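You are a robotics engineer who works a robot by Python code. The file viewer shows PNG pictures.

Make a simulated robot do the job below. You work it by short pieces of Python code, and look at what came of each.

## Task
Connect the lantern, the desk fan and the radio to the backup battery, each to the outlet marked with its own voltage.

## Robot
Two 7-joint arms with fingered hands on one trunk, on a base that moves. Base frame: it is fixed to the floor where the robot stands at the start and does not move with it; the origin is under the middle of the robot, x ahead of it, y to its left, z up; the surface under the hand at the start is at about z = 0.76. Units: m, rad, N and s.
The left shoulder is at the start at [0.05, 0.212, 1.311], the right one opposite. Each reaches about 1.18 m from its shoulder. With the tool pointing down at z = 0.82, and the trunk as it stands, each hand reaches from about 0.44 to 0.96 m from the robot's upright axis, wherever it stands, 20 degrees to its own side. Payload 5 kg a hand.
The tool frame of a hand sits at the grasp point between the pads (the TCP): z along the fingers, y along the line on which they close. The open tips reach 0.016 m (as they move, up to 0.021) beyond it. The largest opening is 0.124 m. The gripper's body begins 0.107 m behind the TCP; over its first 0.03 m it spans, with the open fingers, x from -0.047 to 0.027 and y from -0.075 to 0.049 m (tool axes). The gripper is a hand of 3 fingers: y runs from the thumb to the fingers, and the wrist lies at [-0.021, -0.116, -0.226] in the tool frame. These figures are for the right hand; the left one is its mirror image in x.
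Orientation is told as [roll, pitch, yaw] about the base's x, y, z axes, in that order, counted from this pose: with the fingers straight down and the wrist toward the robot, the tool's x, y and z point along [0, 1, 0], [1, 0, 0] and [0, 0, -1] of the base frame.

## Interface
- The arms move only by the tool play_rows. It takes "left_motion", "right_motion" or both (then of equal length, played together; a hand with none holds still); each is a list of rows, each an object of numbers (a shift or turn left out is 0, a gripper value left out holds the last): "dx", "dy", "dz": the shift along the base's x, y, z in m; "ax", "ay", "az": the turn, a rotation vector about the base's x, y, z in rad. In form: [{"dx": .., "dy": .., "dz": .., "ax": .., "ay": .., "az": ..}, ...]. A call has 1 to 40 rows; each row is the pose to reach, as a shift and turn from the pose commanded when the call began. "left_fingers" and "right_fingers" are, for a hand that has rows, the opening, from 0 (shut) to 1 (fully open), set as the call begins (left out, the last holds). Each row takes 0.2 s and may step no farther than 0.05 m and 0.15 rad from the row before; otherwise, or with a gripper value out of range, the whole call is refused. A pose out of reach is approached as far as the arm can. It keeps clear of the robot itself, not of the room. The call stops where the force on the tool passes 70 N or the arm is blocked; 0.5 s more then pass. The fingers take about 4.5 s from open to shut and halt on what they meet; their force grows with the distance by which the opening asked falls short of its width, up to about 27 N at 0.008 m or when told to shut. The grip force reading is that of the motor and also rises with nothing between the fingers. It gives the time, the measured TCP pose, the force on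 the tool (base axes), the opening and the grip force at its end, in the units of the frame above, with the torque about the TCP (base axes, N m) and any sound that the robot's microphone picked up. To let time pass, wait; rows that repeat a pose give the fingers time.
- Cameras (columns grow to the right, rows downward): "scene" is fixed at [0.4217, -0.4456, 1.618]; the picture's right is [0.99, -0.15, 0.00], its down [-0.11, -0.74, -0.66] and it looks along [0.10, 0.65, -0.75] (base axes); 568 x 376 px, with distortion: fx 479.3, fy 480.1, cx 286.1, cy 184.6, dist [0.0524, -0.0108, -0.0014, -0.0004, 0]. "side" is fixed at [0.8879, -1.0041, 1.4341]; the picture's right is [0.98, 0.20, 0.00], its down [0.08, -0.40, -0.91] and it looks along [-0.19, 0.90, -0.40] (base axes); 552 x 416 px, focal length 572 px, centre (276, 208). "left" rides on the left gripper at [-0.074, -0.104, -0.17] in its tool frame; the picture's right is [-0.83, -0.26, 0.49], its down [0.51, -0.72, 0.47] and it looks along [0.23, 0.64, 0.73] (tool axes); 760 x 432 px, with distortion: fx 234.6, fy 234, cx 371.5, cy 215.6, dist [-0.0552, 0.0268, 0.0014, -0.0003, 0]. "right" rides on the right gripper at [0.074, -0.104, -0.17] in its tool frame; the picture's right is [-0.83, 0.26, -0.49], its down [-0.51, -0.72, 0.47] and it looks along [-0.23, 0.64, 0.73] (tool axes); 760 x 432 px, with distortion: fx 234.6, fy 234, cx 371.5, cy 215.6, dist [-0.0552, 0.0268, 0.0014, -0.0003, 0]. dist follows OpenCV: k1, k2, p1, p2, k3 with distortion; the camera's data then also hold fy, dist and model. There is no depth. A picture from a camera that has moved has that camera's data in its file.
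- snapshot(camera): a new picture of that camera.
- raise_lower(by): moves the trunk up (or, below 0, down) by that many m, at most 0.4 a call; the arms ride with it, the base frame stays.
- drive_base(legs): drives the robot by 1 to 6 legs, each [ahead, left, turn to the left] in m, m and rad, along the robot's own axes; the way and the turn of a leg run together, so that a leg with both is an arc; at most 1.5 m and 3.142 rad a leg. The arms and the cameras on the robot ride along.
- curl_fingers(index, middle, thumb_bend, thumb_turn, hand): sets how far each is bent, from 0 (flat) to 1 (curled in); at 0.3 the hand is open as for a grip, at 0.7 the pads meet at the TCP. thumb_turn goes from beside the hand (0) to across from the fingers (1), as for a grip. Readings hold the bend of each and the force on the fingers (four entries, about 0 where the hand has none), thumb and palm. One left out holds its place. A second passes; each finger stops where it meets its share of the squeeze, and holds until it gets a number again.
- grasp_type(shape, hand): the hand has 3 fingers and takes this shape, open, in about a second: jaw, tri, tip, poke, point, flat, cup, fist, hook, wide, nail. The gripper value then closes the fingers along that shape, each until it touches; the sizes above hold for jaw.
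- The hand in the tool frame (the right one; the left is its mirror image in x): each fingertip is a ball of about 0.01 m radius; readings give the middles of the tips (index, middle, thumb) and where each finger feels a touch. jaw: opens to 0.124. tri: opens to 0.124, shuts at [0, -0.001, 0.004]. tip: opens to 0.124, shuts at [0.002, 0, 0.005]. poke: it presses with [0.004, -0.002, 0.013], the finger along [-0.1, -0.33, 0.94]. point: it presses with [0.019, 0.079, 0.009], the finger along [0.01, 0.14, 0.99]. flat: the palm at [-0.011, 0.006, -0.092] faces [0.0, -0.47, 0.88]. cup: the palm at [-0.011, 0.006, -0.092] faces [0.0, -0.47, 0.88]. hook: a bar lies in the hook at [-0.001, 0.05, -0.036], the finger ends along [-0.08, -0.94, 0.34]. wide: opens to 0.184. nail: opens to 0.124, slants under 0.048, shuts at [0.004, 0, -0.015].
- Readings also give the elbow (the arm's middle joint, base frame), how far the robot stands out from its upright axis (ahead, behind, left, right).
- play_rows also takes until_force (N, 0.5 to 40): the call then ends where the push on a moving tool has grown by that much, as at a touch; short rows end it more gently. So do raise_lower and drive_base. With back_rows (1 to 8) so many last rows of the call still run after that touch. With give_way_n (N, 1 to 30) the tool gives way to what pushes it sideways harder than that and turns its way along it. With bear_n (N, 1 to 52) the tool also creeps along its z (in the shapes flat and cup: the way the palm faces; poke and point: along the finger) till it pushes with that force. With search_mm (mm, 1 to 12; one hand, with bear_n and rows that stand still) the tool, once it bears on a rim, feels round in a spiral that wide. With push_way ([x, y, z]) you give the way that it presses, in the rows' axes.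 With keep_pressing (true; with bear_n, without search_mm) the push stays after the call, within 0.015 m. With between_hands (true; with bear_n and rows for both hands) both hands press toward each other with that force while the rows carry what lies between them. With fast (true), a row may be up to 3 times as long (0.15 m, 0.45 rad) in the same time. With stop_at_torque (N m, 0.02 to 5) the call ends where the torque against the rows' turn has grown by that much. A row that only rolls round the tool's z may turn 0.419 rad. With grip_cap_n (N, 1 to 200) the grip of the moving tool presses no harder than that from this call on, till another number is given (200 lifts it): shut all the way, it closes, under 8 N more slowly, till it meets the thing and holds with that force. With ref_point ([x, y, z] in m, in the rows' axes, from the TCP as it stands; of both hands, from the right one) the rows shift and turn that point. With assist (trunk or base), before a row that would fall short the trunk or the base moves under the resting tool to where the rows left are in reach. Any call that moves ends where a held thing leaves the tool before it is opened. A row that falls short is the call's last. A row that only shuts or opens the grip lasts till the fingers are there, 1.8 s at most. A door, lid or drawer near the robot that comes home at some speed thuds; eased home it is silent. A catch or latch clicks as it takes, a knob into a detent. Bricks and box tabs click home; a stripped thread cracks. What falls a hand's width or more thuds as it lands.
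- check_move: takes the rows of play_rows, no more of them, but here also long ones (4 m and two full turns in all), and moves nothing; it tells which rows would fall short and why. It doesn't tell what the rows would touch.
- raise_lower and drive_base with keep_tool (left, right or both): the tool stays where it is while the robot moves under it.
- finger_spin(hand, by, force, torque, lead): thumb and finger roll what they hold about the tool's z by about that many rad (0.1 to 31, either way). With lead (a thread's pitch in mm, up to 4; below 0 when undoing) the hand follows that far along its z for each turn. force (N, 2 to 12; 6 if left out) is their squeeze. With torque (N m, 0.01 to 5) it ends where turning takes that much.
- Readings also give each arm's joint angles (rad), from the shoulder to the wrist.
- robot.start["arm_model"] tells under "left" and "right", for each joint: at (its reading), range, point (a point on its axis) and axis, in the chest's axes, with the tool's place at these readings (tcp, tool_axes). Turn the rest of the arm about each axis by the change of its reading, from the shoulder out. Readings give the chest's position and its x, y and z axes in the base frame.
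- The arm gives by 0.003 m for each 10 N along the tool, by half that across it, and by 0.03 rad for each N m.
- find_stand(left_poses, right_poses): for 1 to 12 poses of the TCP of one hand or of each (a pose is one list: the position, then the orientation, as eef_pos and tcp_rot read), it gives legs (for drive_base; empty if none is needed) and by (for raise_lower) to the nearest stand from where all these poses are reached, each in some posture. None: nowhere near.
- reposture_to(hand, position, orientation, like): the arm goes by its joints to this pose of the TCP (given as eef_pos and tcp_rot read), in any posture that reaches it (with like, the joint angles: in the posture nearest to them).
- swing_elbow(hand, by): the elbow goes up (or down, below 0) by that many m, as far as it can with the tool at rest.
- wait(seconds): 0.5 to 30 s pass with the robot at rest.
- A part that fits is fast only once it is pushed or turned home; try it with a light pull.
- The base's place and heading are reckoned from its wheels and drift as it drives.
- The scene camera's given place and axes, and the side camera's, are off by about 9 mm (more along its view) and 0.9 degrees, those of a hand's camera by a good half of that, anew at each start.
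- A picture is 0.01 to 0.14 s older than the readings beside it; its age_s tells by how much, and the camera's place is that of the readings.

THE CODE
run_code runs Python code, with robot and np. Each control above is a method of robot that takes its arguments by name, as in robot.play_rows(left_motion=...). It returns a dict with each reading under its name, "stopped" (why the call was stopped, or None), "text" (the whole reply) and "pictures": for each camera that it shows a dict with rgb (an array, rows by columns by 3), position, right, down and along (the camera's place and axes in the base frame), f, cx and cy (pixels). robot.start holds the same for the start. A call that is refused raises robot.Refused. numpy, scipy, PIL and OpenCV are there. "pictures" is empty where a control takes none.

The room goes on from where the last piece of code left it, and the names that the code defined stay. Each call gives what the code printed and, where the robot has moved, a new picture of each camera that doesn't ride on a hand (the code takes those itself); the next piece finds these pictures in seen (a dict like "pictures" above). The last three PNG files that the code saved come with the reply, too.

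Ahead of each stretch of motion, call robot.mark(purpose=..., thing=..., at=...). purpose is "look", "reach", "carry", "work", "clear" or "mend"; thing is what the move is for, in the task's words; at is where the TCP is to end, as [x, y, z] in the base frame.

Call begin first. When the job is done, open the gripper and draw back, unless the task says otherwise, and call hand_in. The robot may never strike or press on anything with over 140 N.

Request:
begin()

```text
The code runs in /workdir/runs/start0.
time: 0.0
left_eef_pos: [0.5374, 0.3754, 0.9991]
left_tcp_rot: [-0.001, -0.001, 0.001]
left_force: [0.6, -0.2, 0.6]
left_moment: [0.02, 0.0, -0.01]
left_opening: 0.1238
left_finger_force: 0.0
left_shape: jaw
left_bend: [0.3, 0.3, 0.3, 0.97]
left_finger forces: [0.0, 0.1, 0.1, 0.1, 0.1, 0.0]
left_fingertips: [[-0.0093, 0.072, 0.0037], [0.0157, 0.0705, 0.0046], [-0.0005, -0.0723, 0.0016]]
left_joint angles: [0.539, 0.234, 0.391, 2.347, 0.4, -1.962, -0.112]
left_elbow: [0.1729, 0.3386, 0.8658]
right_eef_pos: [0.7527, -0.2333, 1.072]
right_tcp_rot: [0.0, 0.0, 0.0]
right_force: [0.0, -0.1, 0.2]
right_moment: [0.02, 0.01, 0.0]
right_opening: 0.1239
right_finger_force: 0.1
right_shape: jaw
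right_bend: [0.3, 0.3, 0.3, 0.97]
right_finger forces: [0.0, 0.1, 0.1, 0.0, 0.0, 0.0]
right_fingertips: [[0.009, 0.0709, 0.0042], [-0.0161, 0.0724, 0.0043], [0.0005, -0.072, 0.002]]
right_joint angles: [1.377, 0.869, -0.897, 1.916, -2.311, 1.473, -2.313]
right_elbow: [0.3473, -0.5589, 1.1601]
trunk travel left (down, up): [-0.498, 0.065]
robot x, y, heading: [-0.0032, -0.0006, 0.001]
stands out: [0.848, 0.26, 0.464, 0.654]
chest position: [0.0315, -0.0002, 1.3173]
chest axes: [[0.9407, 0.0, -0.3391], [0.0, 1.0, 0.0], [0.3391, 0.0, 0.9407]]
at 0 s; pictures: scene, side
```

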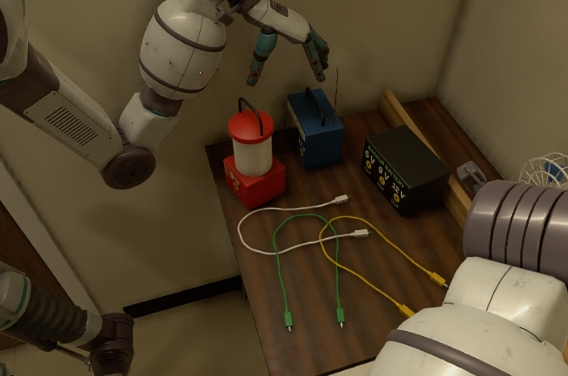

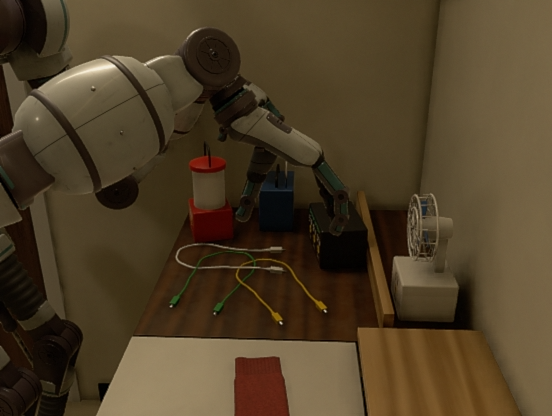

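```python
from PIL import Image
import cv2, json
print(robot.start.keys())
print(robot.start['arm_model'])
P={}
for c in ['scene','side','left','right']:
    r=robot.snapshot(camera=c)
    P[c]=r['pictures'][c]
    print(c,{k:v for k,v in P[c].items() if k!='rgb'})
def save(rgb,name,s=2,box=None):
    im=Image.fromarray(np.asarray(rgb).astype(np.uint8))
    if box: im=im.crop(box)
    im=im.resize((int(im.width*s),int(im.height*s)),Image.LANCZOS); im.save(name)
save(P['left']['rgb'],'l.png');save(P['right']['rgb'],'r.png');save(P['scene']['rgb'],'s.png',4,(200,60,568,376))
```

```text
dict_keys(['stopped', 'text', 'time', 'left_eef_pos', 'left_tcp_rot', 'left_force', 'left_moment', 'left_opening', 'left_finger_force', 'left_shape', 'left_bend', 'left_finger forces', 'left_fingertips', 'left_joint angles', 'left_elbow', 'right_eef_pos', 'right_tcp_rot', 'right_force', 'right_moment', 'right_opening', 'right_finger_force', 'right_shape', 'right_bend', 'right_finger forces', 'right_fingertips', 'right_joint angles', 'right_elbow', 'trunk travel left (down, up)', 'robot x, y, heading', 'stands out', 'chest position', 'chest axes', 'pictures', 'arm_model'])
{'left': {'at': [0.54, 0.23405, 0.39165, 2.3466, 0.39951, -1.96245, -0.11135], 'range': [[-1.15192, 2.96706], [-0.40143, 2.56563], [-2.56563, 2.56563], [0.03491, 2.51327], [-2.86234, 2.86234], [-2.00713, 2.00713], [-3.00197, 3.00197]], 'point': [[0.02, 0.1279, 0.0], [0.02, 0.2117, 0.0], [0.0918, 0.245, -0.1197], [0.2861, 0.336, -0.3794], [0.3436, 0.3658, -0.2487], [0.3986, 0.3966, 0.0449], [0.4446, 0.3966, 0.0148]], 'axis': [[0.0, -1.0, 0.0], [0.8577, 0.0, 0.5141], [-0.5001, -0.2319, 0.8343], [0.4376, -0.8991, 0.0124], [-0.1831, -0.1027, -0.9777], [0.0607, -0.9938, 0.093], [-0.837, 0.0, 0.5471]], 'slides': [False, False,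 False, False, False, False, False], 'tcp': [0.584, 0.3753, -0.128], 'tool_axes': [[0.0001, 1.0, 0.0], [0.9407, 0.0, 0.3392], [0.3392, 0.0, -0.9407]]}, 'right': {'at': [1.37706, 0.86952, -0.89797, 1.91707, -2.31047, 1.47306, -2.31291], 'range': [[-1.15192, 2.96706], [-0.40143, 2.56563], [-2.56563, 2.56563], [0.03491, 2.51327], [-2.86234, 2.86234], [-2.00713, 2.00713], [-3.00197, 3.00197]], 'point': [[0.02, -0.128, 0.0], [0.02, -0.2117, 0.0], [0.1109, -0.3214, -0.0178], [0.3483, -0.5591, -0.0416], [0.4418, -0.4751, 0.0322], [0.5767, -0.2547, 0.1852], [0.6228, -0.2547, 0.1551]], 'axis': [[0.0, -1.0, 0.0], [-0.1925, 0.0, -0.9813], [0.6332, -0.764, -0.1242], [-0.3167, -0.4021, 0.8591], [0.4495, 0.7339, 0.5093], [-0.4035, 0.6754, -0.6172], [0.837, 0.0, -0.5472]], 'slides': [False, False, False, False, False, False, False], 'tcp': [0.7621, -0.2333, 0.0123], 'tool_axes': [[-0.0003, 1.0, -0.0004], [0.9407, 0.0004, 0.3392], [0.3392, -0.0003, -0.9407]]}}
scene {'position': array([ 0.4217, -0.4456,  1.618 ]), 'right': array([ 0.989 , -0.1481,  0.    ]), 'down': array([-0.1115, -0.7445, -0.6583]), 'along': array([ 0.0975,  0.651 , -0.7528]), 'f': 479.3, 'cx': 286.1, 'cy': 184.6, 'fy': 480.1, 'dist': array([ 0.0524, -0.0108, -0.0014, -0.0004,  0.    ]), 'model': 'radial', 'age_s': 0.06}
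side {'position': array([ 0.8879, -1.0041,  1.4341]), 'right': array([0.9792, 0.2028, 0.    ]), 'down': array([ 0.0819, -0.3955, -0.9148]), 'along': array([-0.1855,  0.8958, -0.4039]), 'f': 571.5, 'cx': 276.0, 'cy': 208.0, 'age_s': 0.072}
left {'position': array([0.4348, 0.3021, 1.1693]), 'right': array([-0.2613, -0.8306, -0.4918]), 'down': array([-0.7219,  0.5063, -0.4717]), 'along': array([ 0.6407,  0.2318, -0.7319]), 'f': 234.6, 'cx': 371.5, 'cy': 215.6, 'fy': 234.0, 'dist': array([-0.0552,  0.0268,  0.0014, -0.0003,  0.    ]), 'model': 'radial', 'age_s': 0.044}
right {'position': array([ 0.6484, -0.1594,  1.2413]), 'right': array([ 0.2624, -0.8301,  0.492 ]), 'down': array([-0.7214, -0.5074, -0.4712]), 'along': array([ 0.6408, -0.2314, -0.732 ]), 'f': 234.6, 'cx': 371.5, 'cy': 215.6, 'fy': 234.0, 'dist': array([-0.0552,  0.0268,  0.0014, -0.0003,  0.    ]), 'model': 'radial', 'age_s': 0.045}
at 0 s; pictures: l.png, r.png, s.png
```

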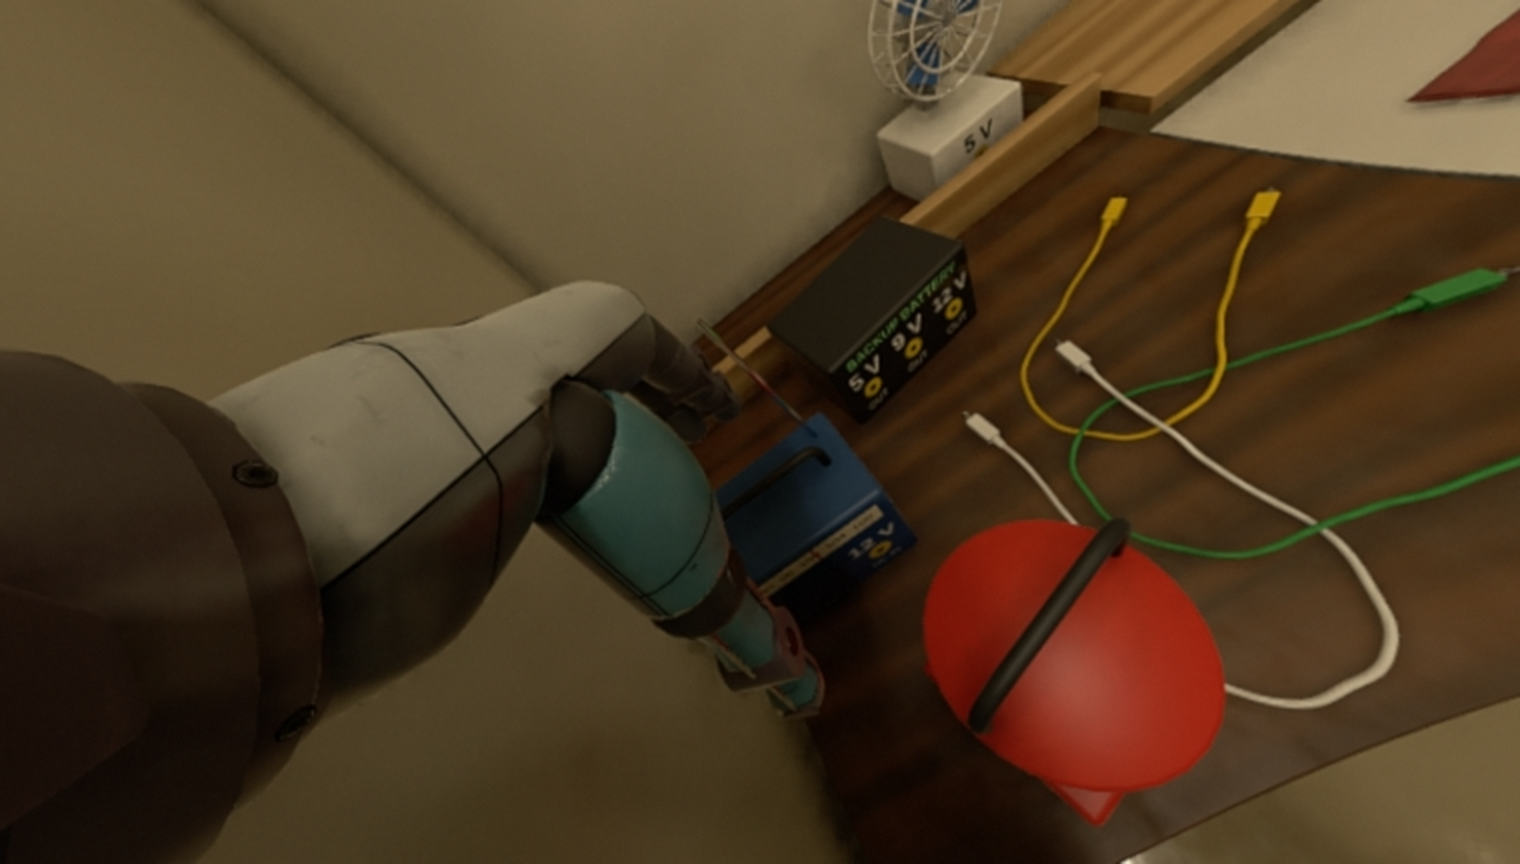

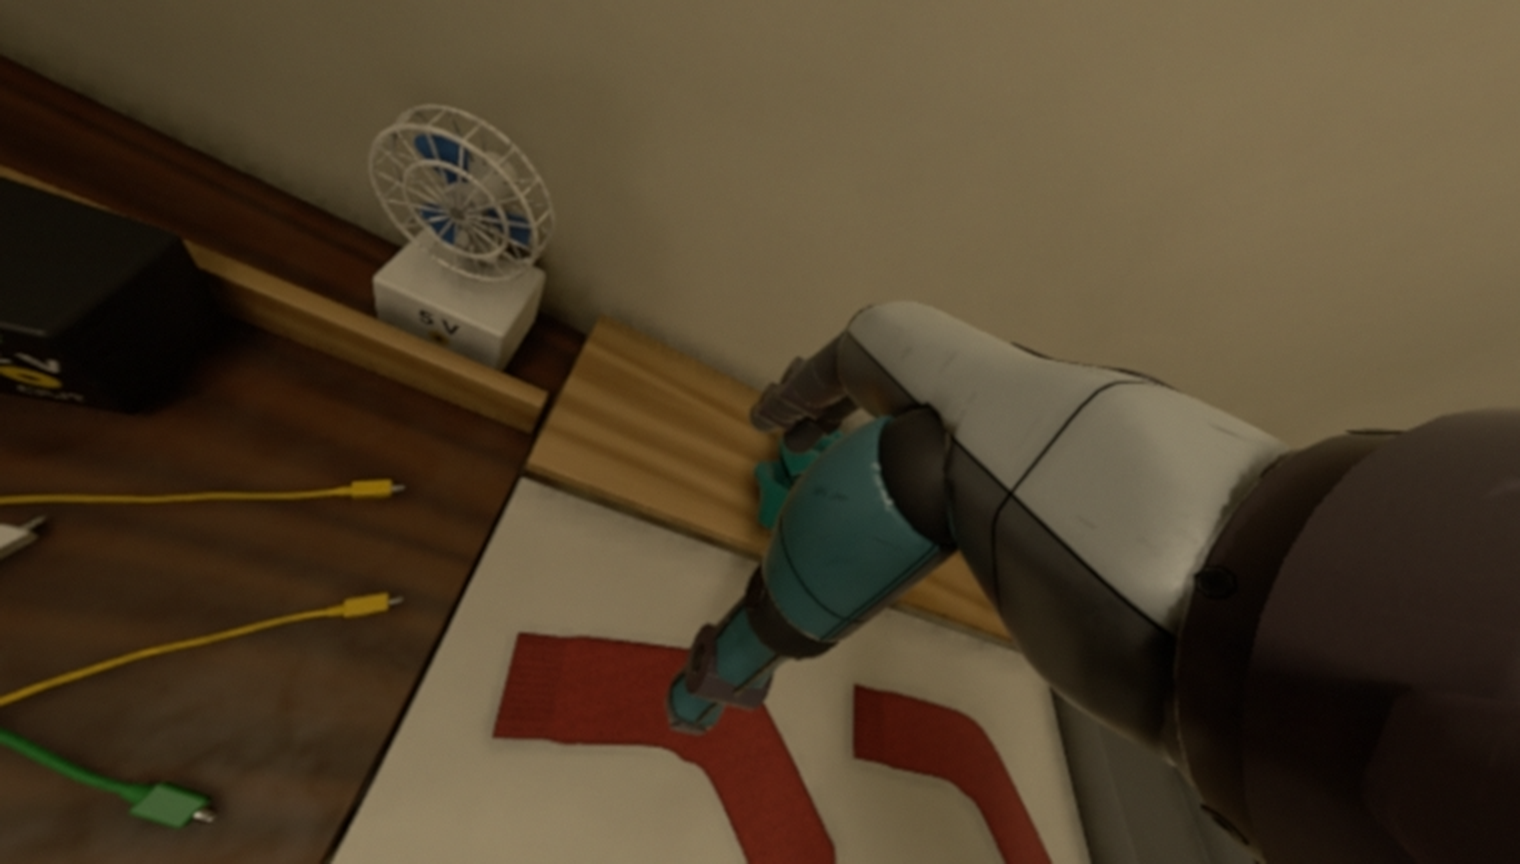

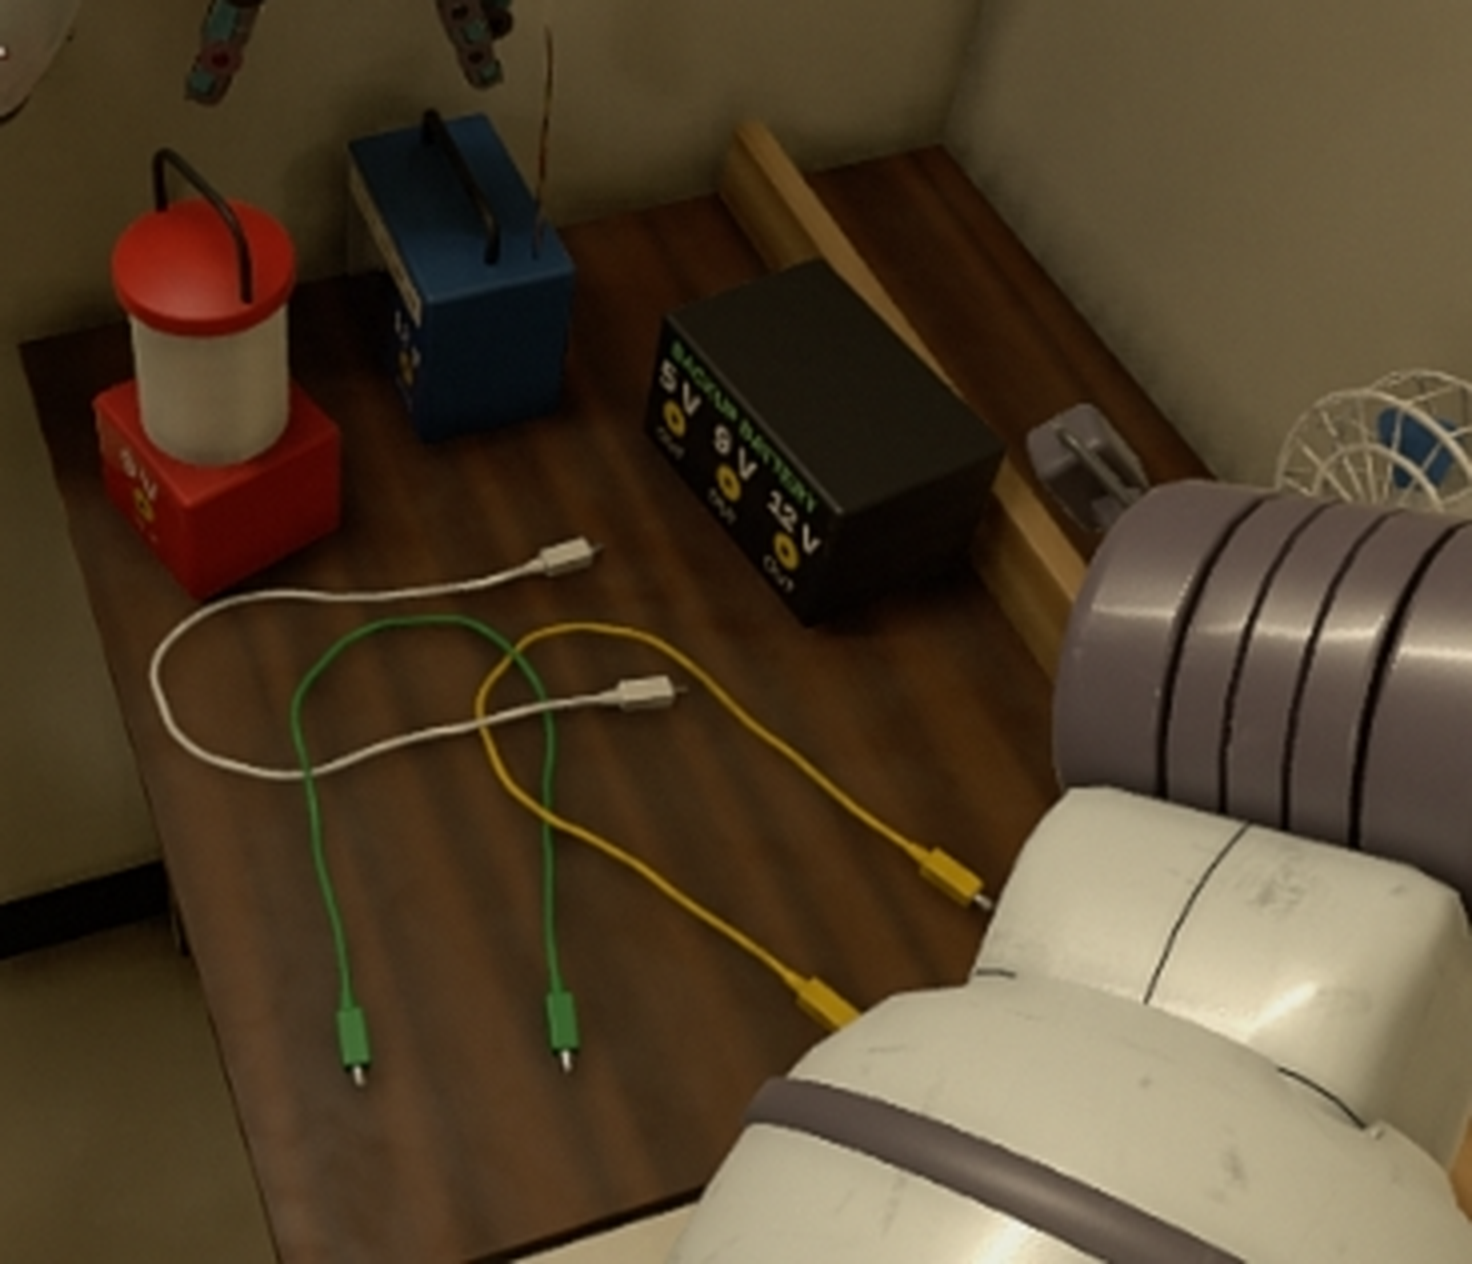

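```python
def snap(c,n=6):
    acc=None
    for i in range(n):
        p=robot.snapshot(camera=c)['pictures'][c]
        a=p['rgb'].astype(float)
        acc=a if acc is None else acc+a
    p=dict(p); p['rgb']=acc/n
    return p
P0={c:snap(c,8) for c in ['scene','side','left','right']}
def enh(rgb,g=0.65):
    return np.clip(255*(np.asarray(rgb,float)/255)**g*1.1,0,255)
from PIL import ImageDraw
def zoom(p,name,box,s=8,g=0.65,step=10,pts=None):
    im=Image.fromarray(enh(p['rgb'],g).astype(np.uint8)).crop(box)
    im=im.resize((int(im.width*s),int(im.height*s)),Image.BICUBIC)
    d=ImageDraw.Draw(im)
    for x in range((box[0]//step+1)*step,box[2],step):
        X=(x-box[0]+0.5)*s; d.line([(X,0),(X,8)],fill=(0,255,255)); d.text((X+2,8),str(x),fill=(0,255,255))
    for y in range((box[1]//step+1)*step,box[3],step):
        Y=(y-box[1]+0.5)*s; d.line([(0,Y),(8,Y)],fill=(0,255,255)); d.text((10,Y-5),str(y),fill=(0,255,255))
    if pts is not None:
        for q in pts:
            X=(q[0]-box[0]+0.5)*s;Y=(q[1]-box[1]+0.5)*s
            d.line([(X-5,Y),(X+5,Y)],fill=(255,0,255));d.line([(X,Y-5),(X,Y+5)],fill=(255,0,255))
    im.save(name)
zoom(P0['side'],'a.png',(150,130,480,360),4.5,step=20)
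zoom(P0['left'],'b.png',(360,0,620,310),4.5,step=20)
zoom(P0['right'],'c.png',(0,40,320,330),4.5,step=20)
print(robot.wait.__doc__)
```

```text
None
at 0 s; pictures: a.png, b.png, c.png
```

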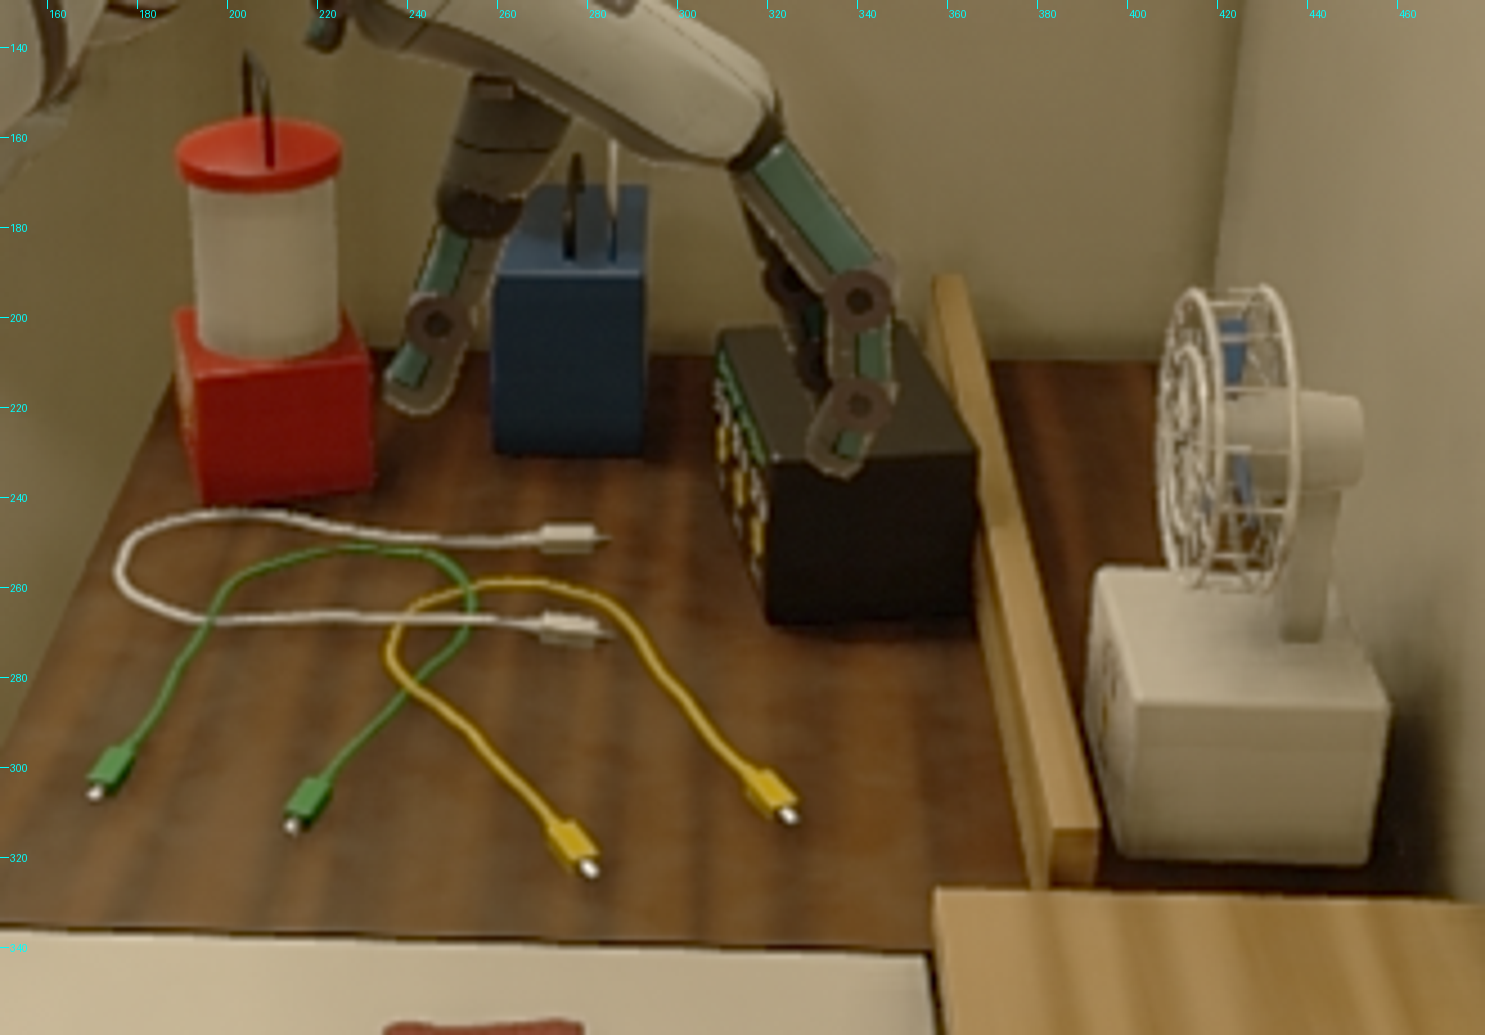

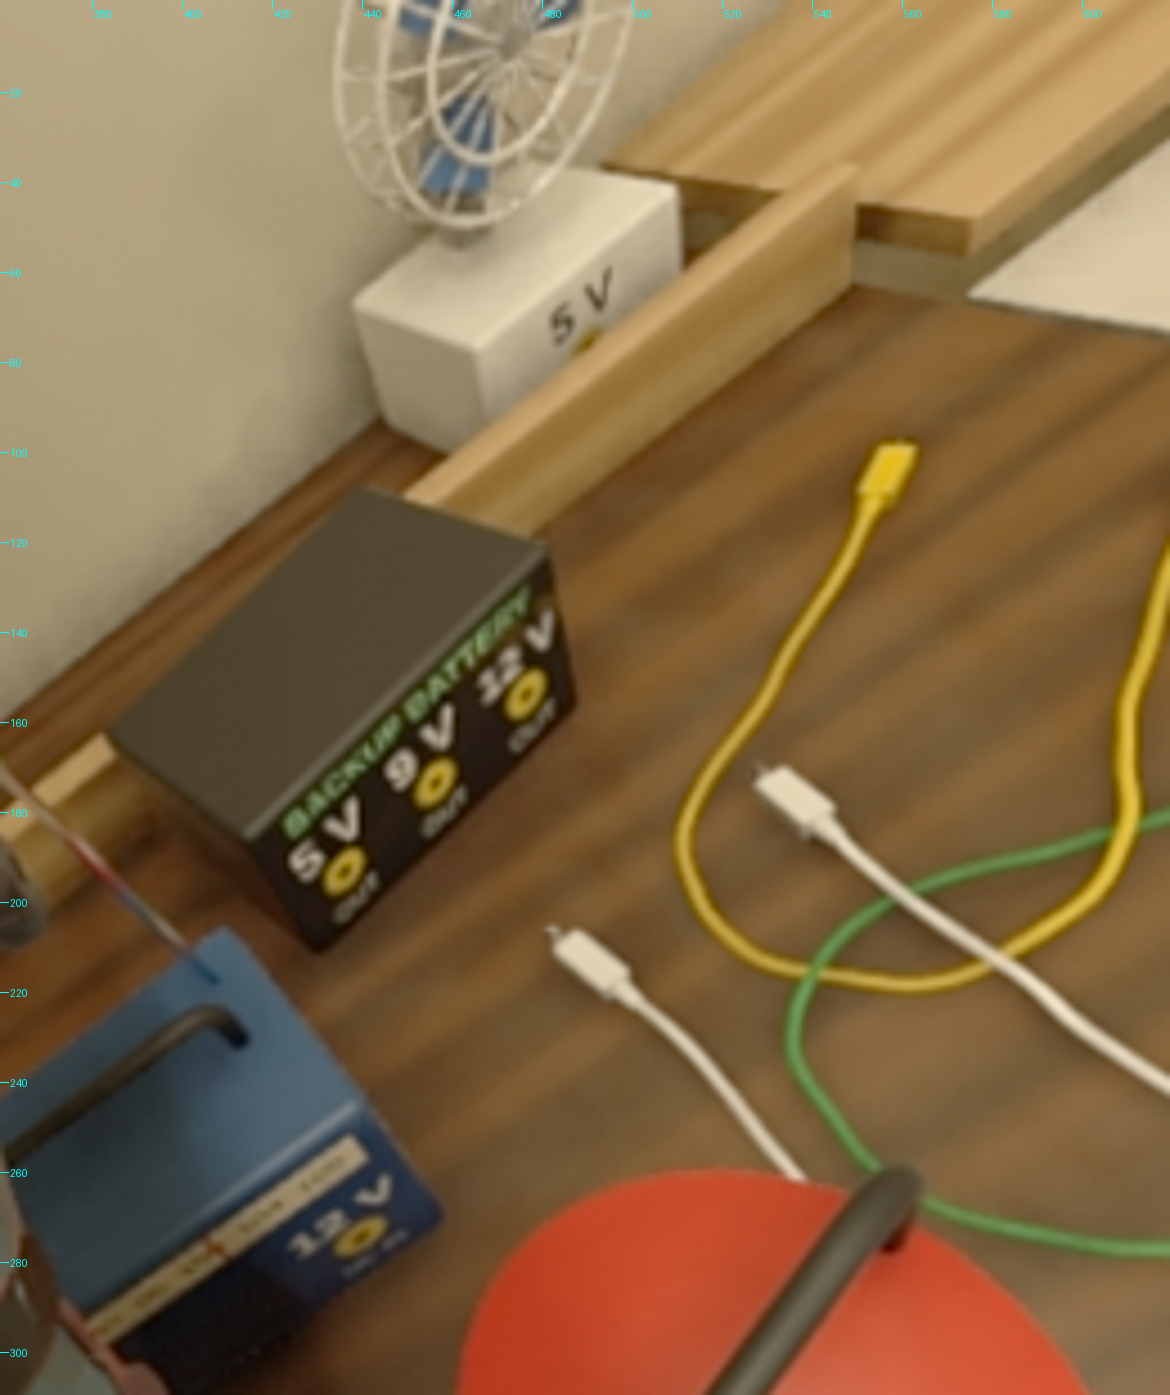

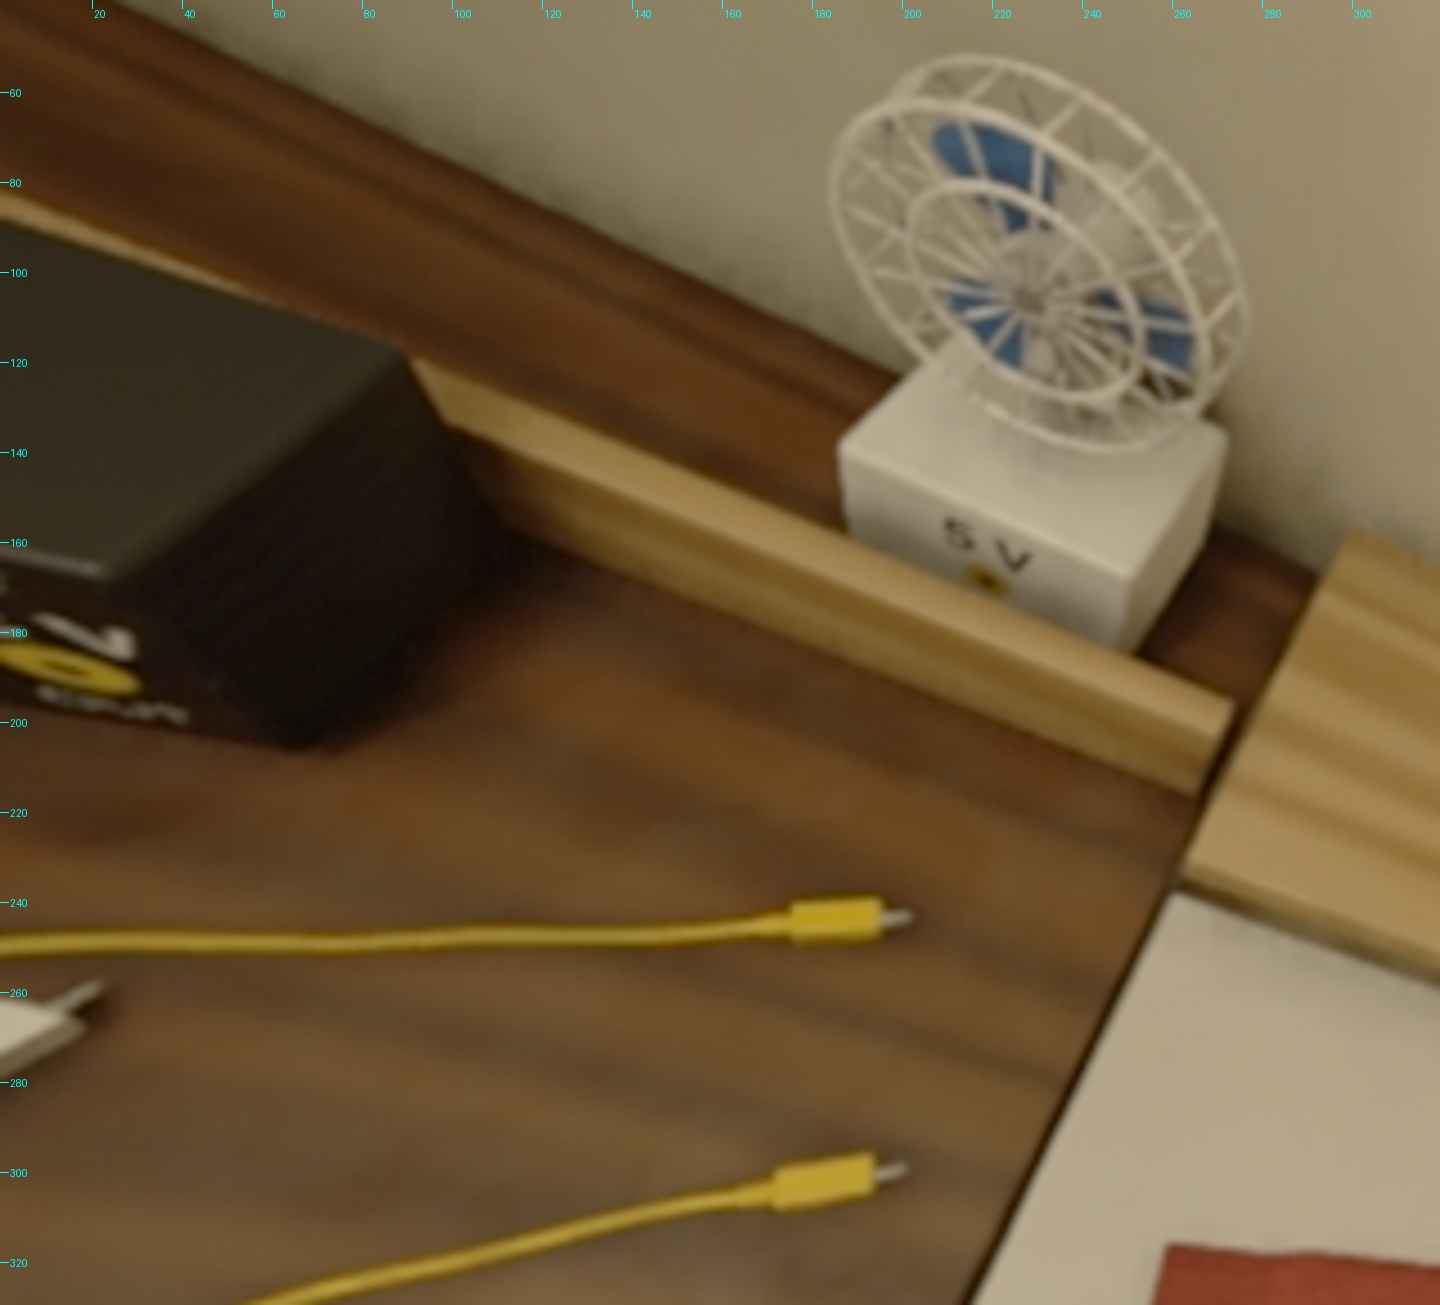

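```python
from scipy.spatial.transform import Rotation as Rot
from scipy.optimize import least_squares
def Kd(p):
    K=np.array([[p['f'],0,p['cx']],[0,p.get('fy',p['f']),p['cy']],[0,0,1.]])
    return K,np.array(p.get('dist',np.zeros(5)),float)
def Rc(p):
    R=np.array([p['right'],p['down'],p['along']],float).T
    u,s,vt=np.linalg.svd(R); return u@vt
def proj(p,X):
    X=np.atleast_2d(np.asarray(X,float)); K,D=Kd(p)
    c=(X-p['position'])@Rc(p)
    x=c[:,0]/c[:,2];y=c[:,1]/c[:,2];r2=x*x+y*y
    k=1+D[0]*r2+D[1]*r2**2+D[4]*r2**3
    xd=x*k+2*D[2]*x*y+D[3]*(r2+2*x*x); yd=y*k+D[2]*(r2+2*y*y)+2*D[3]*x*y
    return np.stack([K[0,0]*xd+K[0,2],K[1,1]*yd+K[1,2]],1)
def ray(p,uv):
    K,D=Kd(p)
    xd=(uv[0]-K[0,2])/K[0,0];yd=(uv[1]-K[1,2])/K[1,1]
    def f(v):
        x,y=v;r2=x*x+y*y;k=1+D[0]*r2+D[1]*r2**2
        return [x*k+2*D[2]*x*y+D[3]*(r2+2*x*x)-xd,y*k+D[2]*(r2+2*y*y)+2*D[3]*x*y-yd]
    x,y=least_squares(f,[xd,yd]).x
    d=Rc(p)@np.array([x,y,1.]); return d/np.linalg.norm(d)
def onz(p,uv,z):
    d=ray(p,uv);o=np.asarray(p['position']);return o+d*(z-o[2])/d[2]
def tri(obs):
    A=np.zeros((3,3));b=np.zeros(3)
    for p,uv in obs:
        d=ray(p,uv);M=np.eye(3)-np.outer(d,d);A+=M;b+=M@p['position']
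    X=np.linalg.solve(A,b)
    r=least_squares(lambda X:np.concatenate([proj(p,X)[0]-uv for p,uv in obs]),X)
    return r.x,np.round(r.fun,1)
np.set_printoptions(precision=4,suppress=True,linewidth=150)
zoom(P0['scene'],'a.png',(200,60,370,220),9)
zoom(P0['scene'],'b.png',(340,80,500,230),9)
zoom(P0['scene'],'c.png',(270,185,460,345),8)
```

```text
at 0 s; pictures: a.png, b.png, c.png
```

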